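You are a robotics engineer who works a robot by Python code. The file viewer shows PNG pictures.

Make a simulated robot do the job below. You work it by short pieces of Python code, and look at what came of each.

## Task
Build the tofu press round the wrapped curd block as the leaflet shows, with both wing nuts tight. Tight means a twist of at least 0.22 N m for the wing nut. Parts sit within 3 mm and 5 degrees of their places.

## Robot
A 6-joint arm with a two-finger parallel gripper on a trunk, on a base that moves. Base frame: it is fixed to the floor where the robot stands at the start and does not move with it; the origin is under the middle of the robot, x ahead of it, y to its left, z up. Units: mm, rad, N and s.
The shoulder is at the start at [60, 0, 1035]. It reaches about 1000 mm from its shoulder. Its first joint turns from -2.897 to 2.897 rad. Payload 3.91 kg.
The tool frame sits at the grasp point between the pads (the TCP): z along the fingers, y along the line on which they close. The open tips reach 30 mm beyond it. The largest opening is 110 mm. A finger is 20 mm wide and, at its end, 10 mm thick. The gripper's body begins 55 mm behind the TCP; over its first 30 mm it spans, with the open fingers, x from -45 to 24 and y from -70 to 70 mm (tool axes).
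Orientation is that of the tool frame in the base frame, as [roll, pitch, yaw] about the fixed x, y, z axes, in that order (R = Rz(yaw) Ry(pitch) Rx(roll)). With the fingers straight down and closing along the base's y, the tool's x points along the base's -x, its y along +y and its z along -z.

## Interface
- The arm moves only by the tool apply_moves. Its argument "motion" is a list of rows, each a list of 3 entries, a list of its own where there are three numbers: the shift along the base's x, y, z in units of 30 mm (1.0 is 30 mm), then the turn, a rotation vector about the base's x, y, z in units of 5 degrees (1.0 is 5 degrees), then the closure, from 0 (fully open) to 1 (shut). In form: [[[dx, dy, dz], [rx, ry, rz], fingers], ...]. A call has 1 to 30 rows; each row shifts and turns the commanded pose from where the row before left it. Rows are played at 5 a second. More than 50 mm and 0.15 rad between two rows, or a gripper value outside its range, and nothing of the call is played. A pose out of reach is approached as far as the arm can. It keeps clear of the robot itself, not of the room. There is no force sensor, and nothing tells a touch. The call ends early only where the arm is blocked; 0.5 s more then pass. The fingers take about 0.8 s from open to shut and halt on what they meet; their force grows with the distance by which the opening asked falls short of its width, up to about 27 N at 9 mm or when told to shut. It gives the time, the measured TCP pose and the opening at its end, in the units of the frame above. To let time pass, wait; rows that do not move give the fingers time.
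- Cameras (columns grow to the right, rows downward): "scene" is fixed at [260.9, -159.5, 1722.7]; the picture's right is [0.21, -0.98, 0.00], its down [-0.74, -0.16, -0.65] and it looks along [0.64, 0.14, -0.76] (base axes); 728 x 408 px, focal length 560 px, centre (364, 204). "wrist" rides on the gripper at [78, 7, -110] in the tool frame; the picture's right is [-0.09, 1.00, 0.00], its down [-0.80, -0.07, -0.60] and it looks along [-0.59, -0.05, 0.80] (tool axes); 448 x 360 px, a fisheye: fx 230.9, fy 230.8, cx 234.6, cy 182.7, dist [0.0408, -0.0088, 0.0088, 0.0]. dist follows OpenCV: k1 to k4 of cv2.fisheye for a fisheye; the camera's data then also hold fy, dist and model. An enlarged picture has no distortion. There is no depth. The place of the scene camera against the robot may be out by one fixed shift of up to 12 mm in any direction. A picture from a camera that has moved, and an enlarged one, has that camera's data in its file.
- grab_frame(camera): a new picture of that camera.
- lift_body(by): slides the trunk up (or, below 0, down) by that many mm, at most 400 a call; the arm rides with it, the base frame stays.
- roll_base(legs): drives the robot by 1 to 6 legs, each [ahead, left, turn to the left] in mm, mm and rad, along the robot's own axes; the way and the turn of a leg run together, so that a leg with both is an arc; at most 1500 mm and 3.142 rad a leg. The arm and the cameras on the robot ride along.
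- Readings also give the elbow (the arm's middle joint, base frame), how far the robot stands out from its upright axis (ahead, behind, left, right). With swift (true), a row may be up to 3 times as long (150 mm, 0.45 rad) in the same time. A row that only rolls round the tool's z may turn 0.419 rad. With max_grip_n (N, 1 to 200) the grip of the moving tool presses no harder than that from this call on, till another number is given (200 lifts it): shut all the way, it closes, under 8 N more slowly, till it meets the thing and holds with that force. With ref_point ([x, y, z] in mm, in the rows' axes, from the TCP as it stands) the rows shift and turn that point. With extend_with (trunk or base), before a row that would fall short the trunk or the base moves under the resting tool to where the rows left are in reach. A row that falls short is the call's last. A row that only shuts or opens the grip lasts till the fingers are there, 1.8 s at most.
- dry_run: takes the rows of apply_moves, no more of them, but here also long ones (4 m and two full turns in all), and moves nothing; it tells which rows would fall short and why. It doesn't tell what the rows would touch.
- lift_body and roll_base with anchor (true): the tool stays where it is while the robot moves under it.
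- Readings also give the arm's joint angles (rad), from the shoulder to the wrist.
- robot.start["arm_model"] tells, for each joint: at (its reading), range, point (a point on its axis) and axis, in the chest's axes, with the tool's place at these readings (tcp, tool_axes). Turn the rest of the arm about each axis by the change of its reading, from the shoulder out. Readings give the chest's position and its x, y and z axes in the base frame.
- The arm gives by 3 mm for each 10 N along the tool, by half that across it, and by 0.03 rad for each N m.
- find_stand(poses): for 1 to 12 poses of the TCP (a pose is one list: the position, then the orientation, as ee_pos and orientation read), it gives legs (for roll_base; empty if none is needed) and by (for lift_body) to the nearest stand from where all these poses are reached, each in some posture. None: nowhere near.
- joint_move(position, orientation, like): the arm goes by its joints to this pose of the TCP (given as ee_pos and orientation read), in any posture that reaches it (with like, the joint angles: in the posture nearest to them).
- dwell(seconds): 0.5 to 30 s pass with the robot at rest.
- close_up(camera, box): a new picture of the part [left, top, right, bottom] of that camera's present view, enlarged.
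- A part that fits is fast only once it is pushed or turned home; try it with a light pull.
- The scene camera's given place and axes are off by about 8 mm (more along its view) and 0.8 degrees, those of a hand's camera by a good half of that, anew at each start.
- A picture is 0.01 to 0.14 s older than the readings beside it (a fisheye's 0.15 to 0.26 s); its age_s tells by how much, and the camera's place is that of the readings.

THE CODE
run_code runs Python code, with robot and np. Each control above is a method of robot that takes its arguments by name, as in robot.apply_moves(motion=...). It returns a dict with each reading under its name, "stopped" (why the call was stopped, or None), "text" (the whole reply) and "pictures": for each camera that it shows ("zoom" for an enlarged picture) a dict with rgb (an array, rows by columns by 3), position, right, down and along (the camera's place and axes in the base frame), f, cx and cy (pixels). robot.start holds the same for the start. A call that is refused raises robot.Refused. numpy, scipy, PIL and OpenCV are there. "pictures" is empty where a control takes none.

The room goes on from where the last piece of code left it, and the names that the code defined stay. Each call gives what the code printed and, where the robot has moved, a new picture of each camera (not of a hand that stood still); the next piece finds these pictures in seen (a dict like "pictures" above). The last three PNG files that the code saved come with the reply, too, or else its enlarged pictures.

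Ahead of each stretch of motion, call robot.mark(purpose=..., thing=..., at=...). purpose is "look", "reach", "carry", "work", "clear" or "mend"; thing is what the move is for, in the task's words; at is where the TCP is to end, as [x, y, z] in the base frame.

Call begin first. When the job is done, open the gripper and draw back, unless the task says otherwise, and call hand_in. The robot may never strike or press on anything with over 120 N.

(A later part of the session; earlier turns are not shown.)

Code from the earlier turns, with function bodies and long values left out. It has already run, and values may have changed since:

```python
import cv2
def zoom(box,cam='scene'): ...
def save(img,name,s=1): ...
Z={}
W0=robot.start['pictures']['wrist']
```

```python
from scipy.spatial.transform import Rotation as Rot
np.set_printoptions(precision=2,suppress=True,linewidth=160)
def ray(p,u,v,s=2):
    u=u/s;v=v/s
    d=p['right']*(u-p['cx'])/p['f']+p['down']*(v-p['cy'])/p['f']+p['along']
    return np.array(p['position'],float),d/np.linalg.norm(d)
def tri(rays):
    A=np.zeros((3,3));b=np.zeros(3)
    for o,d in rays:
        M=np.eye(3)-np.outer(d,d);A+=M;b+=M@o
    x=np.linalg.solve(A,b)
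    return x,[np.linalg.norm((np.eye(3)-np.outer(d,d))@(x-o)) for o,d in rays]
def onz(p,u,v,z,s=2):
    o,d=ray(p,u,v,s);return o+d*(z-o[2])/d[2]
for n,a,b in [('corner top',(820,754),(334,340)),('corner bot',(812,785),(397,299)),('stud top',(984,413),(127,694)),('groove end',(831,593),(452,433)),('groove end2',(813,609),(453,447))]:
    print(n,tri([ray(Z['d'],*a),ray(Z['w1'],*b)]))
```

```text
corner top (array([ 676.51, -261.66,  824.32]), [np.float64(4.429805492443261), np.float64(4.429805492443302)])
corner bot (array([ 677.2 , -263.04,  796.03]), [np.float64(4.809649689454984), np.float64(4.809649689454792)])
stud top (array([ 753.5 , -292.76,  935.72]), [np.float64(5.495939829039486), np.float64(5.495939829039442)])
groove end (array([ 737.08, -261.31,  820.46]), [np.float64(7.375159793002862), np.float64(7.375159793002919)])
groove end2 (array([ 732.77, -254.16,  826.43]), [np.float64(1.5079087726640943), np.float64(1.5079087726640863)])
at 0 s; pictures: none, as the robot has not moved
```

```python
zt=797; zm=803
def P(k,u,v,z): return onz(Z[k],u,v,z)
def height(k,top,bot,zb):
    b=P(k,*bot,zb); o,d=ray(Z[k],*top)
    t=((b[:2]-o[:2])@d[:2])/(d[:2]@d[:2]); return o+t*d
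print('base corners')
bc=[P('d',*c,824) for c in [(345,296),(629,85),(1110,490),(820,754)]]
for i in range(4): print(bc[i],np.linalg.norm(bc[i]-bc[i-1]),np.degrees(np.arctan2(*(bc[i]-bc[i-1])[[1,0]])))
print('groove1');g=[P('d',*c,824) for c in [(484,302),(503,288),(831,593),(813,609)]]
for i in range(4): print(g[i],np.linalg.norm(g[i]-g[i-1]))
print('groove2',P('d',614,205,824),P('d',633,191,824))
print('stud base',P('d',531,221,824),P('d',924,573,824))
print('stud top',height('d',(552,46),(531,221),824),height('d',(984,413),(924,573),824))
print('stud shoulder',height('d',(546,97),(531,221),824),height('d',(967,459),(924,573),824))
print('mat corner',P('e',647,783,zt),height('e',(647,766),(647,783),zt))
print('side wall 1',P('a',870,730,zm),height('a',(864,543),(870,730),zm))
h=height('a',(864,543),(870,730),zm)[2]
for c in [(412,177),(442,160),(864,543),(896,521),(485,238),(518,219),(783,475),(815,455),(816,506),(457,209)]: print(c,P('a',*c,h))
print('side wall 2')
for c in [(570,86),(599,70),(1023,438),(1054,419)]: print(c,P('a',*c,h))
he=height('b',(769,432),(763,574),zm);print('end wall',he)
for c in [(462,182),(489,165),(769,432),(796,412),(599,93),(625,77),(906,333),(932,314)]: print(c,P('b',*c,he[2]))
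hd=height('b',(746,655),(741,791),zm);print('drain',hd)
for c in [(448,400),(464,390),(746,655),(763,642)]: print(c,P('b',*c,hd[2]))
hc=height('c',(990,548),(997,652),zm);print('curd',hc)
for c in [(741,303),(903,203),(1161,436),(990,548)]: print(c,P('c',*c,hc[2]))
hb=height('c',(831,739),(834,774),zm);print('bar',hb)
for c in [(269,194),(347,147),(912,686),(831,739),(345,206),(824,668)]: print(c,P('c',*c,hb[2]))
hl=height('a',(208,560),(211,583),zm);print('lid',hl)
for c in [(208,560),(367,426),(707,617)]: print(c,P('a',*c,hl[2]))
hh=height('a',(551,630),(556,678),hl[2]);print('handle',hh)
for c in [(304,488),(349,447),(598,586),(551,630)]: print(c,P('a',*c,hh[2]))
print('washers',P('c',698,355,zm+2),P('b',958,520,zm+2),np.linalg.norm(P('c',667,355,zm+2)-P('c',730,355,zm+2)))
print('nuts',P('c',591,213,zm+12),P('c',1067,240,zm+12))
print('rails');
for c in [(413,428),(433,443),(714,238),(695,221),(578,589),(600,606),(882,391),(862,372)]: print(P('e',*c,zm+6))
print('table corners',onz(robot.start['pictures']['scene'],189,197,zt,1),onz(robot.start['pictures']['scene'],386,85,zt,1),onz(robot.start['pictures']['scene'],405,408,zt,1))
S0=robot.start['pictures']['scene']
print('leaflet',onz(S0,431,198,zt,1),onz(S0,591,333,zt,1))
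```

```text
base corners
[829.78 -62.89 824.  ] 247.7394701338982 53.24019671614657
[ 957.07 -158.31  824.  ] 159.0929090096919 -36.85702866030611
[ 807.62 -358.08  824.  ] 249.48139846998606 -126.8015664654006
[ 681.51 -261.36  824.  ] 158.9235661857921 142.5148651191897
groove1
[ 838.78 -116.71  824.  ] 171.8273912309581
[ 846.78 -122.95  824.  ] 10.151176612091326
[ 743.43 -260.03  824.  ] 171.68013272458182
[ 735.73 -254.21  824.  ] 9.651644460142329
groove2 [ 895.45 -160.35  824.  ] [ 903.92 -166.94  824.  ]
stud base [ 880.57 -128.83  824.  ] [ 758.66 -292.47  824.  ]
stud top [ 880.55 -128.32  938.07] [ 758.88 -291.64  937.2 ]
stud shoulder [ 880.56 -128.5   906.77] [ 758.8  -291.94  906.8 ]
mat corner [763.77  14.   797.  ] [763.87  13.71 803.84]
side wall 1 [1042.68   64.64  803.  ] [1042.86   63.99  868.39]
(412, 177) [1139.98  203.47  868.39]
(442, 160) [1147.54  198.05  868.39]
(864, 543) [1042.86   63.99  868.39]
(896, 521) [1051.3    58.42  868.39]
(485, 238) [1122.75  179.46  868.39]
(518, 219) [1131.02  173.51  868.39]
(783, 475) [1060.1    87.84  868.39]
(815, 455) [1068.07   82.14  868.39]
(816, 506) [1051.99   77.79  868.39]
(457, 209) [1131.25  189.2   868.39]
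side wall 2
(570, 86) [1180.87  174.67  868.39]
(599, 70) [1188.27  169.21  868.39]
(1023, 438) [1084.05   35.6   868.39]
(1054, 419) [1091.78   29.83  868.39]
end wall [960.64 -54.03 862.45]
(462, 182) [1028.22   42.75  862.45]
(489, 165) [1035.83   37.09  862.45]
(769, 432) [960.64 -54.03 862.45]
(796, 412) [968.64 -59.55 862.45]
(599, 93) [1068.42   13.86  862.45]
(625, 77) [1075.89    8.19  862.45]
(906, 333) [1001.07  -82.61  862.45]
(932, 314) [1008.99  -88.15  862.45]
drain [890.88 -61.66 861.28]
(448, 400) [954.32  28.81 861.28]
(464, 390) [958.47  25.57 861.28]
(746, 655) [890.88 -61.66 861.28]
(763, 642) [895.67 -64.99 861.28]
curd [889.99  77.95 845.29]
(741, 303) [950.94 159.95 845.29]
(903, 203) [991.94 129.68 845.29]
(1161, 436) [932.18  46.31 845.29]
(990, 548) [889.99  77.95 845.29]
bar [846.33 107.15 817.59]
(269, 194) [982.05 303.57 817.59]
(347, 147) [1002.33  289.45  817.59]
(912, 686) [865.45  92.56 817.59]
(831, 739) [846.33 107.15 817.59]
(345, 206) [982.36 282.4  817.59]
(824, 668) [866.   114.93 817.59]
lid [1054.9   235.39  811.2 ]
(208, 560) [1054.9   235.39  811.2 ]
(367, 426) [1107.75  211.25  811.2 ]
(707, 617) [1062.85  110.33  811.2 ]
handle [1035.73  140.55  828.29]
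(304, 488) [1068.12  212.87  828.29]
(349, 447) [1083.94  206.42  828.29]
(598, 586) [1051.98  133.54  828.29]
(551, 630) [1035.73  140.55  828.29]
washers [963.25 180.14 805.  ] [ 988.28 -102.18  805.  ] 16.40202822457718
nuts [996.07 219.24 815.  ] [1013.95   93.84  815.  ]
rails
[829.82  82.43 809.  ]
[827.06  77.18 809.  ]
[892.19  31.6  809.  ]
[895.77  36.83 809.  ]
[798.6   37.42 809.  ]
[795.6   31.86 809.  ]
[860.68 -13.64 809.  ]
[864.55  -8.32 809.  ]
table corners [971.95 390.55 797.  ] [1453.76   42.89  797.  ] [ 614.66 -151.36  797.  ]
leaflet [1083.27 -129.25  797.  ] [ 822.14 -458.3   797.  ]
at 0 s; pictures: none, as the robot has not moved
```

```python
import time
t0=time.time()
p=zoom([210,110,210+728/6,110+68]); print(time.time()-t0,p['f'],p['cx'],p['cy'])
def scene_mosaic(l,t,r,b,k=6):
    f=560.5*k; W=int((r-l)*k);H=int((b-t)*k)
    acc=np.zeros((H,W,3),np.float32);wt=np.zeros((H,W),np.float32)
    cx=(364-l)*k;cy=(204-t)*k
    tw,th=728/k,408/k
    nx=max(1,int(np.ceil((r-l-tw)/(tw-4)))+1);ny=max(1,int(np.ceil((b-t-th)/(th-4)))+1)
    for x in np.linspace(l,max(l,r-tw),nx):
        for y in np.linspace(t,max(t,b-th),ny):
            p=zoom([float(x),float(y),float(x+tw),float(y+th)])
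            s=f/p['f']
            M=np.array([[s,0,cx-s*p['cx']+0.5*s-0.5],[0,s,cy-s*p['cy']+0.5*s-0.5]])
            hh,ww=p['rgb'].shape[:2]
            w=np.minimum.outer(np.minimum(np.arange(hh),np.arange(hh)[::-1]),np.minimum(np.arange(ww),np.arange(ww)[::-1])).astype(np.float32).clip(0.01,20)**2
            im=cv2.warpAffine(p['rgb'].astype(np.float32),M,(W,H),flags=cv2.INTER_CUBIC,borderMode=cv2.BORDER_REPLICATE)
            w=cv2.warpAffine(w,M,(W,H))
            acc+=im*w[...,None];wt+=w
    out=dict(p);out.update(rgb=(acc/np.maximum(wt,1e-9)[...,None]).clip(0,255).astype(np.uint8),f=f,cx=cx,cy=cy,cam='scene')
    return out
SM0=scene_mosaic(212,112,562,392)
print(time.time()-t0,SM0['rgb'].shape)
save(SM0['rgb'],'sm0.png',0.7)
for c in [(60,280),(150,222),(270,170)]: print('cabinet foot',onz(S0,*c,0,1))
for c in [(0,110),(250,5)]: print('counter edge',onz(S0,*c,900,1))
print('table leg foot',onz(S0,247,362,0,1))
```

```text
1.0632247924804688 3362.9 924.1 564.0
24.618006944656372 (1680, 2100, 3)
cabinet foot [1110.17 1155.5     0.  ]
cabinet foot [1428.95  960.01    0.  ]
cabinet foot [1801.41  589.84    0.  ]
counter edge [1044.89  853.62  900.  ]
counter edge [1590.73  456.83  900.  ]
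table leg foot [957.11 383.94   0.  ]
at 0 s; pictures: sm0.png
```

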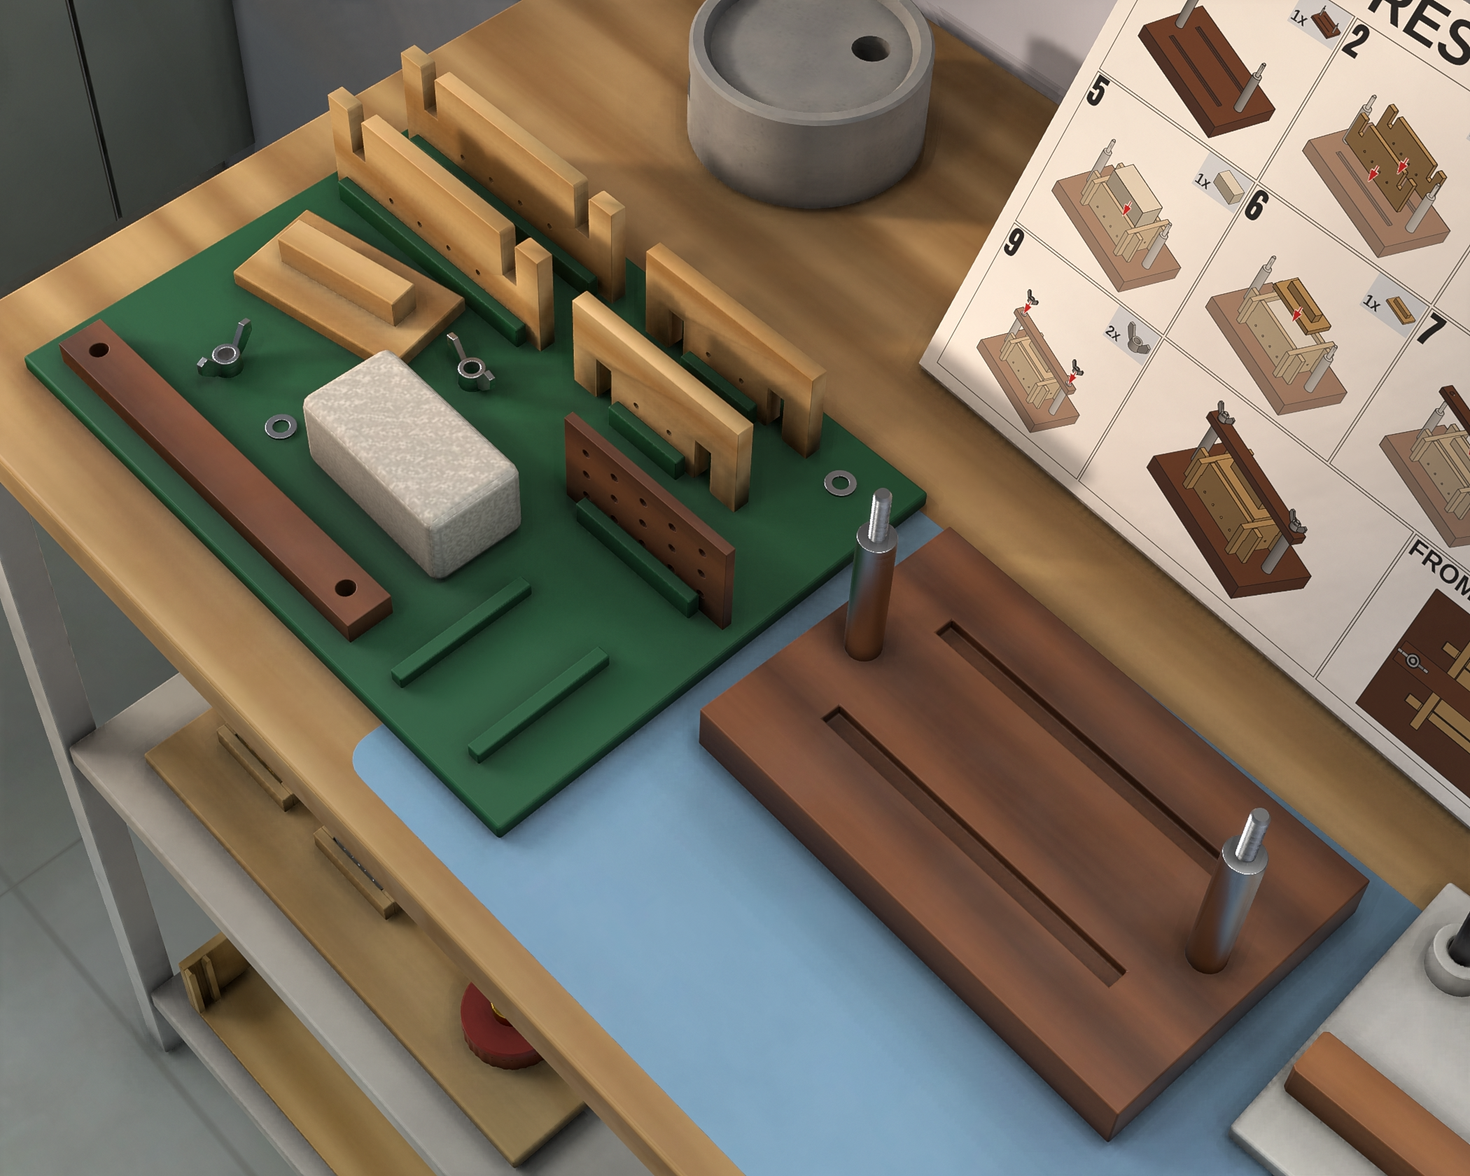

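```python
FING0=[zoom([125,120,185,180],'wrist'),zoom([295,115,355,175],'wrist')]
GS0=zoom([10,295,131,363])
th=-0.59; d=np.array([427,257.5])
V=np.array([[np.sin(th)/th,-(1-np.cos(th))/th],[(1-np.cos(th))/th,np.sin(th)/th]])
v=np.linalg.solve(V,d);print(v)
robot.mark(purpose='reach',thing='side wall',at=[1024,214,1053])
r=robot.roll_base(legs=[[float(v[0]),float(v[1]),th]])
print(r['text']); last=r
```

```text
[338.58 375.95]
clock: 3.0
ee_pos: [1027.2, 219.3, 1053.8]
orientation: [-3.139, -0.002, 2.555]
finger_gap: 110.2
joint angles: [-0.693, 0.628, 0.0, 1.239, 0.0, 1.276, 0.693]
elbow: [692.5, 247.0, 1414.3]
trunk travel left (down, up): [-450.0, 90.0]
robot x, y, heading: [427.4, 255.4, -0.586]
stands out: [570.0, 280.0, 400.0, 280.0]
chest position: [430.8, 258.3, 1035.4]
chest axes: [[0.8333, -0.5529, -0.0007], [0.5529, 0.8333, -0.0008], [0.001, 0.0003, 1.0]]
at 3 s; pictures: scene, wrist, 039_zoom.png, 040_zoom.png, 041_zoom.png
```

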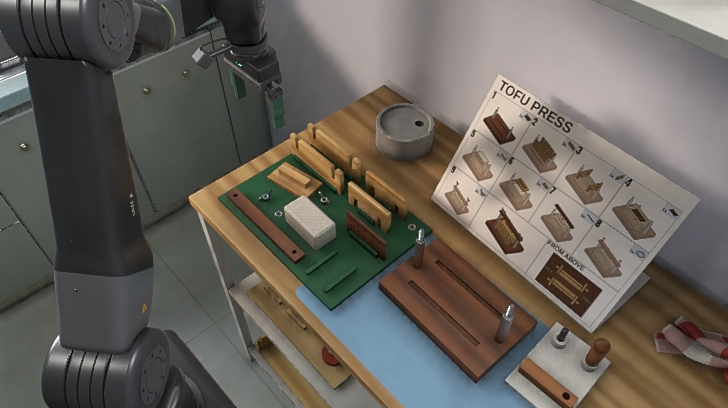

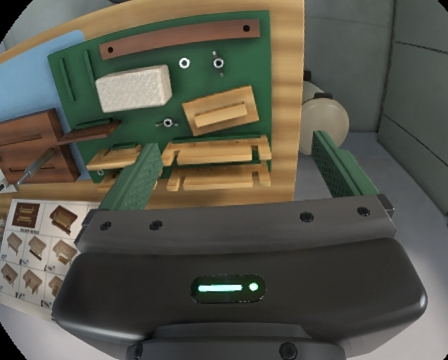

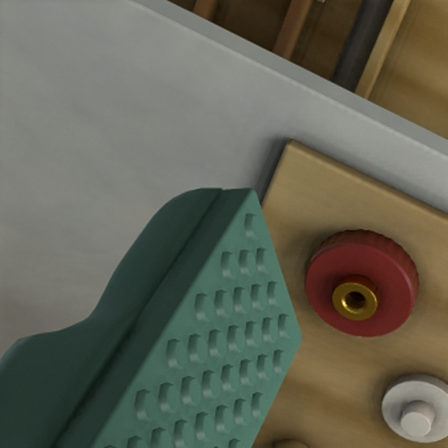

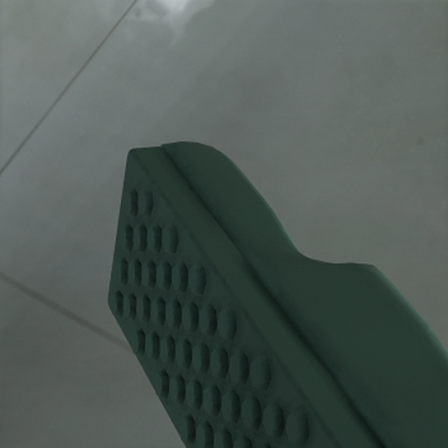

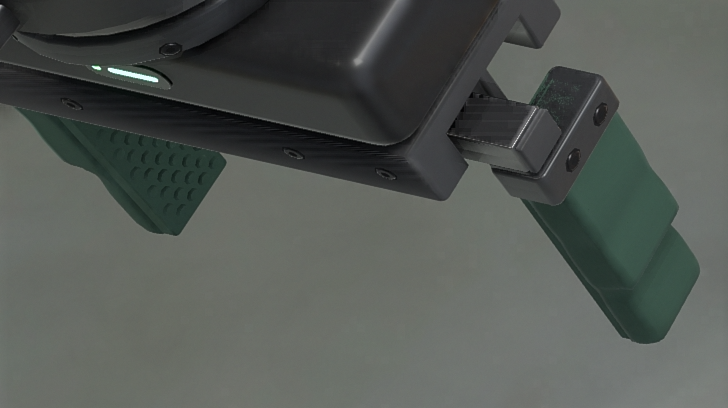

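```python
DIST=np.array([0.0408,-0.0088,0.0088,0.]);FX,FY,CX,CY=230.9,230.8,234.6,182.7
def fish_dir(u,v):
    x=(np.asarray(u,float)-CX)/FX;y=(np.asarray(v,float)-CY)/FY
    td=np.hypot(x,y)+1e-12;t=td.copy()
    for _ in range(8):
        t2=t*t;t=t-(t*(1+DIST[0]*t2+DIST[1]*t2**2+DIST[2]*t2**3)-td)/(1+3*DIST[0]*t2+5*DIST[1]*t2**2+7*DIST[2]*t2**3)
    return np.stack([np.sin(t)*x/td,np.sin(t)*y/td,np.cos(t)],-1)
def fish_px(d):
    r=np.hypot(d[...,0],d[...,1])+1e-12;t=np.arctan2(r,d[...,2]);t2=t*t
    td=t*(1+DIST[0]*t2+DIST[1]*t2**2+DIST[2]*t2**3)
    return np.stack([CX+FX*td*d[...,0]/r,CY+FY*td*d[...,1]/r],-1)
def wrist_mosaic(l,t,r,b,k=5,tile=None):
    tile=tile or 448/k*0.92
    W=int((r-l)*k);H=int((b-t)*k)
    uu,vv=np.meshgrid(l+(np.arange(W)+.5)/k,t+(np.arange(H)+.5)/k)
    D=fish_dir(uu,vv);X=(D[...,0]/D[...,2]);Y=(D[...,1]/D[...,2])
    acc=np.zeros((H,W,3),np.float32);wt=np.zeros((H,W),np.float32)
    nx=max(1,int(np.ceil((r-l-tile)/(tile-3)))+1);ny=max(1,int(np.ceil((b-t-tile)/(tile-3)))+1)
    for x in np.linspace(l,max(l,r-tile),nx):
        for y in np.linspace(t,max(t,b-tile),ny):
            p=zoom([float(x),float(y),float(min(448,x+tile)),float(min(360,y+tile))],'wrist')
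            mx=(X*p['f']+p['cx']-.5).astype(np.float32);my=(Y*p['f']+p['cy']-.5).astype(np.float32)
            hh,ww=p['rgb'].shape[:2]
            w=np.minimum(np.minimum(mx,ww-1-mx),np.minimum(my,hh-1-my)).clip(0,20)**2*(p['f']/1000)**6
            acc+=cv2.remap(p['rgb'].astype(np.float32),mx,my,cv2.INTER_CUBIC)*w[...,None];wt+=w
    out={a:p[a] for a in('position','right','down','along')}
    out.update(rgb=(acc/np.maximum(wt,1e-12)[...,None]).clip(0,255).astype(np.uint8),cam='wrist',fish=(l,t,k),pose=(last['ee_pos'],last['orientation']),gap=last['finger_gap'])
    return out
t0=time.time()
WM1=wrist_mosaic(0,5,290,215);print(time.time()-t0)
save(WM1['rgb'],'wm1.png')
GS1=scene_mosaic(190,40,311,135); save(GS1['rgb'],'gs1.png',2)
print({a:WM1[a] for a in('position','right','down','along')})
```

```text
18.385908126831055
{'position': array([ 964.3,  268.6, 1164. ]), 'right': array([ 0.62,  0.78, -0.  ]), 'down': array([ 0.63, -0.5 ,  0.59]), 'along': array([ 0.46, -0.37, -0.8 ])}
at 3 s; pictures: wm1.png, gs1.png
```

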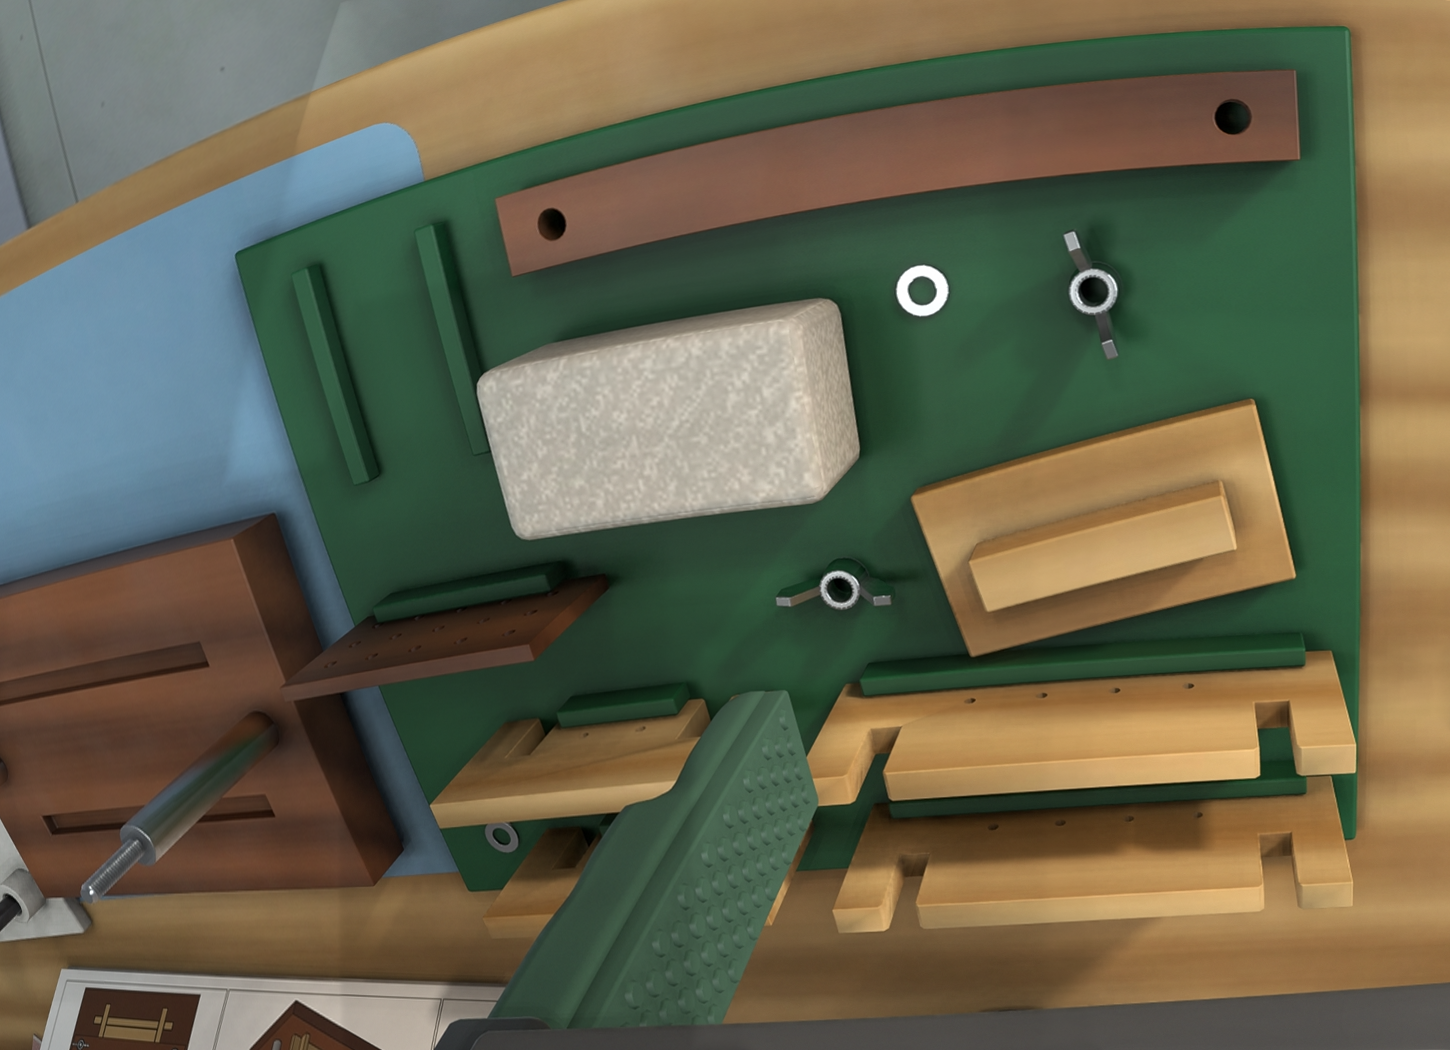

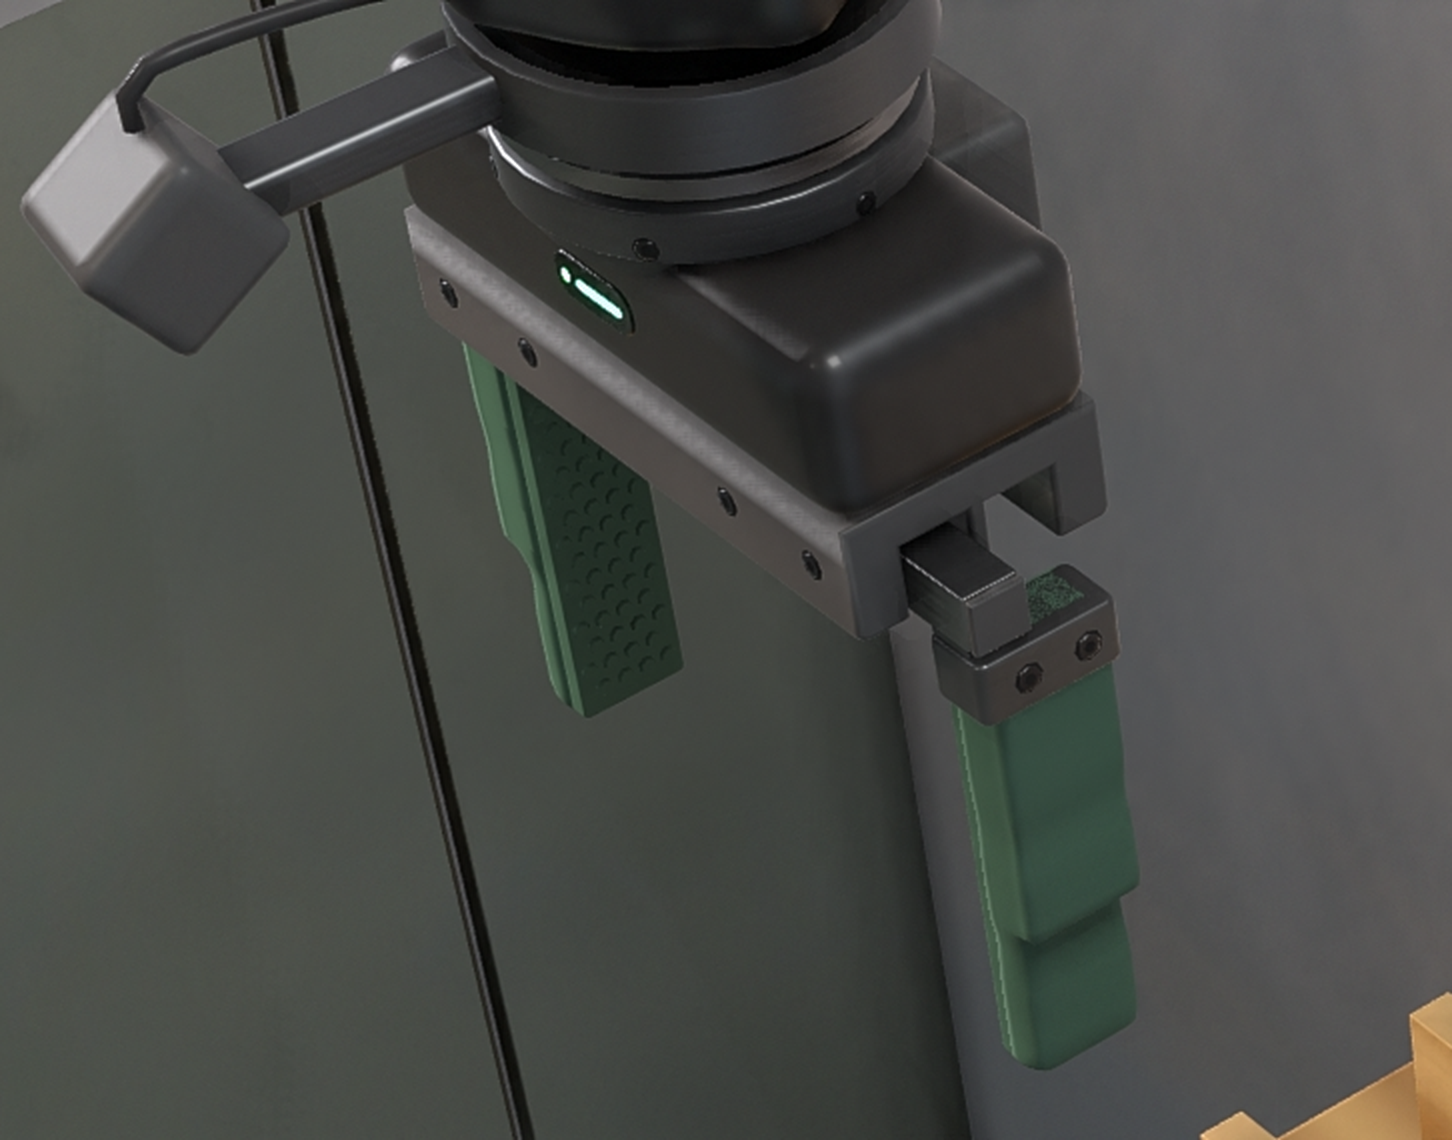

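```python
from scipy.optimize import least_squares
def Rrpy(o): return Rot.from_euler('xyz',o).as_matrix()
def camR(p): 
    M=np.stack([p['right'],p['down'],p['along']],1);u,s,vt=np.linalg.svd(M);return u@vt
for p,rd in [(W0,robot.start),(WM1,last)]:
    Rt=Rrpy(rd['orientation']);print(Rt.T@(p['position']-np.array(rd['ee_pos'])));print(np.round(Rt.T@camR(p),4).tolist())
RC0=Rot.from_matrix([Rrpy(robot.start['orientation']).T@camR(W0),Rrpy(last['orientation']).T@camR(WM1)]).mean().as_matrix()
PC0=np.array([78.5,7,-110.4])
def toolpose_nom(v):
    R=camR(v)@RC0.T; return np.array(v['position'])-R@PC0,R
def proj_cam(v,Xc):
    if 'fish' in v:
        l,t,k=v['fish'];return (fish_px(Xc)-[l,t])*k
    return np.stack([v['cx']+v['f']*Xc[...,0]/Xc[...,2],v['cy']+v['f']*Xc[...,1]/Xc[...,2]],-1)
def rv(x): return Rot.from_rotvec(x).as_matrix()
corr=[((1296,70),'c',(269,194)),((1299,159),'c',(347,147)),((497,199),'c',(831,739)),((513,275),'c',(912,686)),((1233,117),'c',(345,206)),((552,224),'c',(824,668)),
((922,291),'c',(698,355)),((502,837),'b',(958,520)),((1093,291),'c',(591,213)),((839,590),'c',(1067,240)),
((1254,402),'a',(208,560)),((1295,577),'a',(367,426)),((972,657),'a',(707,617)),((1225,496),'a',(304,488)),((1236,548),'a',(349,447)),((987,612),'a',(598,586)),((970,559),'a',(551,630)),
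((1355,743),'a',(412,177)),((1356,772),'a',(442,160)),((1259,748),'a',(485,238)),((1259,777),'a',(518,219)),((884,770),'a',(783,475)),((890,800),'a',(815,455)),
((1352,880),'a',(570,86)),((1352,905),'a',(599,70)),((834,909),'a',(1023,438)),((839,932),'a',(1054,419)),((430,804),'b',(769,432)),((441,828),'b',(796,412)),
((530,645),'b',(448,400)),((534,660),'b',(464,390)),((282,686),'b',(746,655)),((288,699),'b',(763,642)),
((234,538),'d',(345,296)),((374,884),'d',(629,85)),((199,642),'d',(484,302)),((209,665),'d',(503,288)),((266,795),'d',(614,205)),((275,816),'d',(633,191)),((88,893),'d',(552,46))]
def wray(v,u,w):
    l,t,k=v['fish'];return np.array(v['position']),camR(v)@fish_dir(l+u/k,t+w/k)
X0=np.array([tri([wray(WM1,*a),ray(Z[k],*b)])[0] for a,k,b in corr])
levels=[[0,1,2,3,4,5],[6,7],[8,9],[10,11,12],[13,14,15,16],list(range(17,27)),[27,28],[29,30,31,32],[33,34,35,36,37,38]]
fpts=np.array([[10,-55,30],[-10,-55,30],[10,55,30],[-10,55,30.]])
def res(x):
    ds,rs,dw,rw=x[0:3],x[3:6],x[6:9],x[9:12];X=x[12:].reshape(-1,3)
    Rs=rv(rs)@camR(S0);ps=S0['position']+ds
    pt,Rt=toolpose_nom(WM1);Rc=rv(rw)@RC0;pc=PC0+dw
    o=[ds/10,rs/0.012,dw/3,rw/0.007]
    o.append((proj_cam(WM1,((X-pt)@Rt-pc)@Rc)-np.array([c[0] for c in corr])).ravel()/1.5)
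    for (a,k,b),Xi in zip(corr,X): o.append((proj_cam(Z[k],(Xi-ps)@Rs)*2-b)/1.5)
    for l in levels: o.append((X[l,2]-X[l,2].mean())/0.2)
    o.append((proj_cam(FING0[0],(fpts[:2]-pc)@Rc)-[[252,189],[302,340]]).ravel()/3)
    o.append((proj_cam(FING0[1],(fpts[2:]-pc)@Rc)-[[129,150],[108,301]]).ravel()/3)
    o.append((proj_cam(GS1,(fpts[2:]@Rt.T+pt-ps)@Rs)*2-[[586,718],[684,667]]).ravel()/4)
    p0,R0=toolpose_nom(W0)
    o.append((proj_cam(Z['f'],(fpts[2:]@R0.T+p0-ps)@Rs)*2-[[340,552],[409,445]]).ravel()/15)
    return np.concatenate(o)
s=least_squares(res,np.r_[np.zeros(12),X0.ravel()],loss='soft_l1')
x=s.x;print(x[0:3],np.degrees(x[3:6]),x[6:9],np.degrees(x[9:12]));rr=res(x);print(np.sqrt(np.mean(rr[12:]**2)),rr[-16:])
XB=x[12:].reshape(-1,3)
for i,Xi in enumerate(XB): print(i,Xi)
```

```text
[  78.61    7.95 -111.06]
[[-0.0899, -0.7996, -0.5938], [0.996, -0.0734, -0.0519], [-0.0021, -0.5961, 0.8029]]
[  79.89    5.96 -110.06]
[[-0.0872, -0.7998, -0.594], [0.9962, -0.071, -0.0507], [-0.0016, -0.5961, 0.8029]]
[-9.53  2.33 -3.55] [-0.12 -0.33  0.29] [-2.33 -0.77 -3.09] [ 0.12 -0.09 -0.08]
0.45787764905574696 [ 0.06 -1.31  0.54  0.94 -0.31 -2.42 -0.55  1.31 -0.26 -0.54  0.33 -1.05 -0.13  0.43  0.15  0.24]
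0 [969.89 304.38 823.93]
1 [990.33 290.19 823.93]
2 [835.8  108.56 823.95]
3 [855.31  94.26 823.88]
4 [970.18 282.96 823.96]
5 [855.42 116.14 823.97]
6 [951.82 181.25 811.9 ]
7 [978.68 -98.5  811.89]
8 [984.92 220.8  820.95]
9 [1003.62   96.34  820.97]
10 [1041.09  236.29  819.53]
11 [1094.28  212.74  819.51]
12 [1050.31  112.5   819.5 ]
13 [1054.15  213.99  837.36]
14 [1069.39  207.23  837.45]
15 [1037.99  134.94  837.46]
16 [1021.92  142.16  837.39]
17 [1126.36  205.53  875.66]
18 [1134.4   200.32  875.63]
19 [1110.11  182.03  875.58]
20 [1118.19  176.18  875.59]
21 [1047.26   90.47  875.66]
22 [1055.36   84.78  875.67]
23 [1167.31  177.34  875.65]
24 [1175.18  172.03  875.64]
25 [1072.11   38.88  875.62]
26 [1079.71   33.1   875.65]
27 [949.67 -50.77 869.6 ]
28 [957.84 -56.23 869.6 ]
29 [943.04  31.21 868.27]
30 [947.12  28.   868.29]
31 [880.55 -58.66 868.21]
32 [885.2  -61.86 868.22]
33 [821.68 -60.08 830.27]
34 [ 948.19 -154.26  830.32]
35 [ 829.39 -113.79  830.38]
36 [ 837.63 -119.9   830.37]
37 [ 886.8  -156.72  830.33]
38 [ 895.12 -163.25  830.34]
39 [ 871.74 -124.51  942.05]
at 3 s; pictures: none, as the robot has not moved
```

```python
src=r'''
from scipy.ndimage import map_coordinates, gaussian_filter
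PAR={};PRI={};TOOL={}
def setp(n,v,sig=None):
    PAR[n]=float(v)
    if sig is not None: PRI[n]=(float(v),sig)
K6=['x','y','z','a','b','c']
def g6(pre): return np.array([PAR[pre+'.'+k] for k in K6])
def n6(pre): return [pre+'.'+k for k in K6]
def set6(pre,vals,sigs):
    for k,v,s in zip(K6,vals,sigs): setp(pre+'.'+k,v,s)
def toolpose(tid):
    p,R=TOOL[tid];d=g6(tid);return p+d[:3],rv(d[3:])@R
def addtool(tid,p,R,sp=1.0,sr=0.003):
    TOOL[tid]=(np.array(p,float),R);set6(tid,[0]*6,[sp]*3+[sr]*3)
def campose(v):
    if v['cam']=='scene':
        d=g6('sc');return S0['position']+d[:3],rv(d[3:])@RS0
    p,R=toolpose(v['tid']);d=g6('wc');return p+R@(PC0+d[:3]),R@rv(d[3:])@RC0
def camdeps(v): return n6('sc') if v['cam']=='scene' else n6('wc')+n6(v['tid'])
RS0=camR(S0)
def project(v,X):
    p,R=campose(v);return proj_cam(v,(np.asarray(X,float)-p)@R)
def vray(v,u,w):
    p,R=campose(v)
    if 'fish' in v: l,t,k=v['fish'];d=fish_dir(l+u/k,t+w/k)
    else: d=np.array([(u-v['cx'])/v['f'],(w-v['cy'])/v['f'],1.])
    d=R@d;return p,d/np.linalg.norm(d)
def vonz(v,u,w,z):
    o,d=vray(v,u,w);return o+d*(z-o[2])/d[2]
OBJ={}
def addobj(name,typ,pose,sig=(5,5,2,.002,.002,.05),parent=None,R0=None):
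    OBJ[name]=dict(typ=typ,parent=parent,R0=np.eye(3) if R0 is None else R0);set6(name,pose,sig)
def objpose(name,tid=None):
    o=OBJ[name];d=g6(name);p=d[:3];R=o['R0']@Rrpy(d[3:])
    if o['parent']=='tool':
        pt,Rt=toolpose(tid);return pt+Rt@p,Rt@R
    if o['parent']:
        pt,Rt=objpose(o['parent'],tid);return pt+Rt@p,Rt@R
    return p,R
def objdeps(name,tid):
    o=OBJ[name];d=n6(name)+[k for k in PAR if k.startswith('D.'+o['typ']+'.')]
    if o['parent']=='tool': d+=n6(tid)
    elif o['parent']: d+=n6(o['parent'])
    return d
def boxe(x0,x1,y0,y1,z0,z1): return extr([(x0,z0),(x1,z0),(x1,z1),(x0,z1)],y0,y1)
def extr(pr,y0,y1):
    E=[]
    for i in range(len(pr)):
        a,b=pr[i-1],pr[i]
        for y in(y0,y1): E.append([(a[0],y,a[1]),(b[0],y,b[1])])
        E.append([(b[0],y0,b[1]),(b[0],y1,b[1])])
    return E
def geom(typ,cam=None):
    D=lambda k:PAR['D.%s.%s'%(typ,k)]
    E=[];B=[];C=[];Y=[]
    if typ in('mat','drain','bar','curd'):
        b=(-D('L')/2,D('L')/2,-D('W')/2,D('W')/2)+((-D('H'),0) if typ=='mat' else (0,D('H')));E=boxe(*b);B=[b]
        if typ=='bar': C=[(s*D('S'),0,D('H'),D('r')) for s in(-1,1)]
        if typ=='curd':
            r=D('r');E2=[]
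            for a,c in E:
                a=np.array(a);c=np.array(c);ax=np.argmax(abs(c-a));cen=np.array([0,0,D('H')/2])
                sg=np.sign((a+c)/2-cen);sg[ax]=0;t=np.zeros(3);t[ax]=np.sign((c-a)[ax])
                a2=a-sg*r+t*(r+1);c2=c-sg*r-t*(r+1)
                if cam is not None:
                    w=cam-(a2+c2)/2;n=np.cross(t,w);n/=np.linalg.norm(n);n*=np.sign(n@sg)
                    if np.all(n*sg>=0): a2=a2+n*r;c2=c2+n*r
                E2.append([a2,c2])
            E=E2;B=[(b[0]+r*.35,b[1]-r*.35,b[2]+r*.35,b[3]-r*.35,b[4]+r*.35,b[5]-r*.35)]
    elif typ=='lid':
        b=(-D('L')/2,D('L')/2,-D('W')/2,D('W')/2,0,D('H'));h=(-D('l')/2,D('l')/2,-D('w')/2,D('w')/2,D('H'),D('H')+D('h'));E=boxe(*b)+boxe(*h);B=[b,h]
    elif typ in('side','end'):
        L,T,H,S,w,d=[D(k) for k in 'LTHSwd'];L/=2;T/=2;w/=2
        pr=[(-L,0),(L,0),(L,H),(S+w,H),(S+w,H-d),(S-w,H-d),(S-w,H),(-S+w,H),(-S+w,H-d),(-S-w,H-d),(-S-w,H),(-L,H)]
        B=[(-L,L,-T,T,0,H-d),(S+w,L,-T,T,0,H),(-S+w,S-w,-T,T,0,H),(-L,-S-w,-T,T,0,H)]
        if typ=='end':
            pr=[(x,H-z) for x,z in pr];B=[b[:4]+(H-b[5],H-b[4]) for b in B]
        E=extr(pr,-T,T)
    elif typ=='base':
        L,W,H,G,l,w,d=[D(k) for k in 'LWHGlwd'];L/=2;W/=2;l/=2;w/=2
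        E=boxe(-L,L,-W,W,-H,0)
        for s in(-1,1): E+=boxe(-l,l,s*G-w,s*G+w,-d,0)
        B=[(-L,L,-W,W,-H,-d),(-L,-l,-W,W,-H,0),(l,L,-W,W,-H,0),(-L,L,-W,-G-w,-H,0),(-L,L,G+w,W,-H,0),(-L,L,-G+w,G-w,-H,0)]
        for s in(-1,1):
            x=s*D('S');C+=[(x,0,0,D('R')),(x,0,D('h1'),D('R'))]
            Y+=[(x,0,0,D('h1'),D('R')),(x,0,D('h1'),D('h2'),D('r'))]
    elif typ=='washer':
        C=[(0,0,D('H'),D('R')),(0,0,D('H'),D('r'))]
    elif typ=='nut':
        C=[(0,0,D('H'),D('R')),(0,0,D('H'),D('r')),(0,0,0,D('R'))];Y=[(0,0,0,D('H'),D('R'))]
    if Y:
        for x,y,z0,z1,r in Y:
            if cam is not None:
                w=cam[:2]-[x,y];dd=np.linalg.norm(w);a0=np.arctan2(w[1],w[0]);da=np.arccos(min(1,r/dd))
                for a in(a0-da,a0+da): E.append([(x+r*np.cos(a),y+r*np.sin(a),z0),(x+r*np.cos(a),y+r*np.sin(a),z1)])
    return np.array(E,float).reshape(-1,2,3),B,C,Y
NC=24
def segs(typ,cam):
    E,B,C,Y=geom(typ,cam);a=np.arange(NC)*2*np.pi/NC;out=[E]
    for x,y,z,r in C:
        m=np.stack([x+r*np.cos(a),y+r*np.sin(a),z+0*a],1);t=np.stack([-np.sin(a),np.cos(a),0*a],1)*0.1
        out.append(np.stack([m-t,m+t],1))
    return np.concatenate(out)
def wsegs(name,v):
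    p,R=objpose(name,v.get('tid'));c,_=campose(v)
    return segs(OBJ[name]['typ'],(c-p)@R)@R.T+p
def hitbox(o,X,b,m):
    lo=np.array(b[0::2])+m;hi=np.array(b[1::2])-m;d=X-o;d=np.where(abs(d)<1e-9,1e-9,d)
    t0=(lo-o)/d;t1=(hi-o)/d;tn=np.minimum(t0,t1).max(1);tf=np.maximum(t0,t1).min(1)
    return (tn<tf)&(tn<1)&(tf>0)
def hitcyl(o,X,cy,m):
    x,y,z0,z1,r=cy;r-=m;d=X-o;f=o[:2]-[x,y];a=(d[:,:2]**2).sum(1)+1e-12;b=d[:,:2]@f;c=f@f-r*r;q=b*b-a*c;ok=q>0;q=np.sqrt(np.maximum(q,0))
    ta=(z0+m-o[2])/d[:,2];tb=(z1-m-o[2])/d[:,2]
    tn=np.maximum((-b-q)/a,np.minimum(ta,tb));tf=np.minimum((-b+q)/a,np.maximum(ta,tb));return ok&(tn<tf)&(tn<1)&(tf>0)
def gripboxes(gap):
    g=gap/2
    return [(-11,11,g-.5,g+11,10,31),(-11,11,-g-11,-g+.5,10,31),(-11,11,g-.5,g+17,-55,12),(-11,11,-g-17,-g+.5,-55,12),(-14,14,g-3,g+18,-60,-42),(-14,14,-g-18,-g+3,-60,-42),(-26,25.5,-58,58,-75,-54),(-45,25,-60,60,-105,-70)]
def visible(v,X,name):
    c,_=campose(v);vis=np.ones(len(X),bool)
    for n in v['objs']+v.get('occ',[]):
        p,R=objpose(n,v.get('tid'));o=(c-p)@R;Xl=(X-p)@R;E,B,C,Y=geom(OBJ[n]['typ']);m=0.05 if n==name else 0.4
        for b in B: vis&=~hitbox(o,Xl,b,m)
        for y in Y: vis&=~hitcyl(o,Xl,y,m)
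    if v.get('tid'):
        p,R=toolpose(v['tid']);o=(c-p)@R;Xl=(X-p)@R
        for b in gripboxes(v['gap']): vis&=~hitbox(o,Xl,b,0)
        if v['cam']=='scene':
            vis&=~hitcyl(o,Xl,(0,0,-260,-100,50),0);vis&=~hitbox(o,Xl,(25,105,-20,30,-140,-95),0)
    return vis
def samples(v,name,step=3.):
    S=wsegs(name,v);I=[];T=[]
    for i,(a,b) in enumerate(S):
        L=np.linalg.norm(b-a)
        if L<0.5: I.append(i);T.append(.5);continue
        if L<3: continue
        n=max(1,min(30,int((L-2)/step)));I+=[i]*n;T+=list((1+(L-2)*(np.arange(n)+.5)/n)/L)
    I=np.array(I);T=np.array(T);X=S[I,0]+(S[I,1]-S[I,0])*T[:,None];d=S[I,1]-S[I,0];d/=np.linalg.norm(d,axis=1)[:,None]
    c,Rc=campose(v);u=project(v,X);t=project(v,X+d*.05)-u;sp=np.linalg.norm(t,axis=1);t/=sp[:,None]+1e-12
    H,W=v['rgb'].shape[:2];ok=visible(v,X,name)&(((X-c)@Rc)[:,2]>1)&(u[:,0]>8)&(u[:,0]<W-8)&(u[:,1]>8)&(u[:,1]<H-8)&(sp>.03)
    return I[ok],T[ok],u[ok],t[ok],X[ok]
def measure(v,name,rad,thr=2.0):
    if 'sm' not in v: v['sm']=gaussian_filter(v['rgb'].astype(np.float32),(.7,.7,0))
    I,T,u,t,X=samples(v,name)
    if len(I)==0: return None
    n=np.stack([-t[:,1],t[:,0]],1)
    dd=u[None]-u[:,None];dn=abs((dd*n[:,None]).sum(2));dt=abs((dd*t[:,None]).sum(2))
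    S=wsegs(name,v);iscirc=np.linalg.norm(S[I,1]-S[I,0],axis=1)<.5
    near=((I[None]!=I[:,None])&(dt<20)&(abs(t@t.T)>.95)&~iscirc[None]&~iscirc[:,None]);gapn=np.where(near,dn,1e3).min(1)
    s=np.arange(-rad-1,rad+1.01,.5);w=np.arange(-4,4.1,1.)
    ww=np.where(iscirc[:,None],w[None]*.3,w[None])
    Pp=u[:,None,None]+n[:,None,None]*s[None,:,None,None]+t[:,None,None]*ww[:,None,:,None]
    pr=np.stack([map_coordinates(v['sm'][...,c],[Pp[...,1]-.5,Pp[...,0]-.5],order=1,mode='nearest').mean(2) for c in range(3)],-1)
    g=np.linalg.norm(pr[:,2:]-pr[:,:-2],axis=2);sg=s[1:-1]
    pk=(g[:,1:-1]>=g[:,:-2])&(g[:,1:-1]>g[:,2:])&(abs(sg[1:-1])[None]<gapn[:,None]/2)
    sc=np.where(pk,g[:,1:-1]*np.exp(-.5*(sg[1:-1]/(rad*.7))**2),0);j=sc.argmax(1)+1;r=np.arange(len(I))
    a,b,c=g[r,j-1],g[r,j],g[r,j+1];off=sg[j]+.5*.5*(a-c)/np.minimum(a-2*b+c,-1e-6)
    ok=(sc.max(1)>0)&(b>thr)&(gapn>4.5)
    if ok.sum()==0: return None
    cnt=np.bincount(I[ok])[I[ok]]
    sig=(0.6+3/b[ok])*np.sqrt(1+cnt/4)*v.get('w',1)
    return dict(v=v,name=name,I=I[ok],T=T[ok],n=n[ok],m=(u+n*off[:,None])[ok],sig=sig,s0=(0.6+3/b[ok]))
def blockres(b):
    S=wsegs(b['name'],b['v']);X=S[b['I'],0]+(S[b['I'],1]-S[b['I'],0])*b['T'][:,None]
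    return ((project(b['v'],X)-b['m'])*b['n']).sum(1)
def stepof(k): return 1e-5 if (not k.startswith('D.') and k[-2:] in('.a','.b','.c')) else 1e-3
EXTRA=[]
def solve(blocks,free,extra=(),it=2,cs=1.0):
    free=[k for k in PAR if k in set(free)];ix={k:i for i,k in enumerate(free)};N=len(free)
    for _ in range(it):
        A=np.zeros((N,N));g=np.zeros(N)
        for k in free:
            m,s=PRI[k];A[ix[k],ix[k]]+=1/s**2;g[ix[k]]+=(PAR[k]-m)/s**2
        items=[((lambda b=b:blockres(b)),camdeps(b['v'])+objdeps(b['name'],b['v'].get('tid')),b) for b in blocks]+[(f,d,None) for f,d in extra]
        for f,deps,b in items:
            deps=[k for k in dict.fromkeys(deps) if k in ix]
            if not deps: continue
            r=f();J=np.zeros((len(r),len(deps)))
            for j,k in enumerate(deps):
                h=stepof(k);PAR[k]+=h;J[:,j]=(f()-r)/h;PAR[k]-=h
            w=1/b['sig']**2/(1+(r/(b['s0']*cs))**2) if b else 1/np.sqrt(1+(r/2)**2)
            ii=[ix[k] for k in deps];A[np.ix_(ii,ii)]+=J.T@(J*w[:,None]);g[ii]+=J.T@(r*w)
        d=-np.linalg.solve(A,g)
        for k in free: PAR[k]+=d[ix[k]]
    return dict(zip(free,np.sqrt(np.diag(np.linalg.inv(A)))))
def fit(views,free,rads=(8,5,3,3),extra=(),only=None):
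    for rad in rads:
        bl=[measure(v,n,rad) for v in views for n in v['objs'] if only is None or n in only];bl=[b for b in bl if b]
        sd=solve(bl,free,extra,cs=max(1,rad/3))
    global BL,SD;BL=bl;SD=sd
    return bl,sd
def report(bl):
    print(' | '.join('%s/%s n%d %.2f'%(b['v']['cam'][0],b['name'],len(b['I']),np.median(abs(blockres(b)))) for b in bl))
def overlay(v,fn,s=1,crop=None,names=None):
    im=cv2.resize(v['rgb'],None,fx=s,fy=s,interpolation=cv2.INTER_CUBIC if s>=1 else cv2.INTER_AREA)
    for n in names or v['objs']:
        I,T,u,t,X=samples(v,n,2.)
        for q in u: cv2.circle(im,(int((q[0]*s-.5)*16),int((q[1]*s-.5)*16)),18,(255,0,255),-1,cv2.LINE_AA,4)
    if crop: im=im[int(crop[1]*s):int(crop[3]*s),int(crop[0]*s):int(crop[2]*s)]
    save(im,fn)
def show(name):
    d=g6(name);print(name,np.round(d[:3],2),np.round(np.degrees(d[3:]),2))
def dims():
    for t in dict.fromkeys(k.split('.')[1] for k in PAR if k.startswith('D.')): print(t,{k.split('.')[2]:round(PAR[k],2) for k in PAR if k.startswith('D.'+t+'.')})
'''
open('fitlib.py','w').write(src);exec(src)
set6('sc',[0]*6,[10]*3+[.012]*3);set6('wc',[0]*6,[3]*3+[.007]*3)
for k,vv in zip(n6('sc')+n6('wc'),x[:12]): PAR[k]=vv
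for t,dd in dict(mat=dict(L=365,W=283,H=6),drain=dict(L=109,W=6,H=58),bar=dict(L=237,W=24.5,H=14,S=101.3,r=5),curd=dict(L=102,W=52,H=44,r=4),lid=dict(L=109.5,W=58,H=9,l=79,w=17,h=18),
  side=dict(L=168.5,T=9.8,H=65.5,S=61.5,w=12.4,d=30),end=dict(L=117.5,T=9.8,H=59.5,S=35.8,w=12.4,d=30),base=dict(L=248,W=158,H=27,G=35.8,l=171,w=10.3,d=6,S=101.3,R=9,h1=82,h2=112,r=3.8),washer=dict(H=1.6,R=8,r=4.3),nut=dict(H=11,R=7,r=4)).items():
    for k,vv in dd.items(): setp('D.%s.%s'%(t,k),vv,3)
zm=810.1
def ang(a,b): return np.arctan2(a[1]-b[1],a[0]-b[0])
def ex(a): return np.array([np.cos(a),np.sin(a),0])
def ey(a): return np.array([-np.sin(a),np.cos(a),0])
def mk(name,typ,c,yaw,z=zm,**k): addobj(name,typ,[c[0],c[1],z,0,0,yaw],**k)
mk('bar','bar',XB[:4].mean(0),ang(XB[4],XB[5]))
mk('washer1','washer',XB[6],0);mk('washer2','washer',XB[7],0);mk('nut1','nut',XB[8],0);mk('nut2','nut',XB[9],0)
mk('lid','lid',XB[13:17].mean(0),ang(XB[11],XB[12]))
mk('side1','side',XB[19:23].mean(0),ang(XB[19],XB[21]),sig=(5,5,2,.02,.002,.05));mk('side2','side',XB[23:27].mean(0),ang(XB[23],XB[25]),sig=(5,5,2,.02,.002,.05))
mk('drain','drain',XB[29:33].mean(0),ang(XB[29],XB[31]),sig=(5,5,2,.02,.002,.05))
def Q(k,u,w,z):
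    v=dict(Z[k],cam='scene');return vonz(v,u/2,w/2,z)
e=np.array([Q('b',*c,869.6) for c in [(462,182),(489,165),(769,432),(796,412),(599,93),(625,77),(906,333),(932,314)]])
mk('end1','end',e[:4].mean(0),ang(e[0],e[2]),sig=(5,5,2,.02,.002,.05));mk('end2','end',e[4:].mean(0),ang(e[4],e[6]),sig=(5,5,2,.02,.002,.05))
e=np.array([Q('d',*c,830.3) for c in [(345,296),(629,85),(1110,490),(820,754)]]);mk('base','base',e.mean(0),ang(e[0],e[3]),z=830.3)
e=np.array([Q('c',*c,853) for c in [(741,303),(903,203),(1161,436),(990,548)]]);mk('curd','curd',e.mean(0),ang(e[0],e[3]))
e=np.array([vonz(SM0,c[0]/.7,c[1]/.7,zm) for c in [(24,358),(500,826),(926,494)]]);mk('mat','mat',(e[0]+e[2])/2,ang(e[0],e[1]))
setp('D.mat.L',np.linalg.norm(e[0]-e[1]),3);setp('D.mat.W',np.linalg.norm(e[2]-e[1]),3)
ALL=list(OBJ)
addtool('t1',*toolpose_nom(WM1),sp=.5,sr=.002);WM1['tid']='t1';WM1['objs']=ALL[:];SM0['objs']=ALL[:]
overlay(SM0,'o1.png',.7);overlay(WM1,'o2.png')
```

```text
at 3 s; pictures: o1.png, o2.png
```

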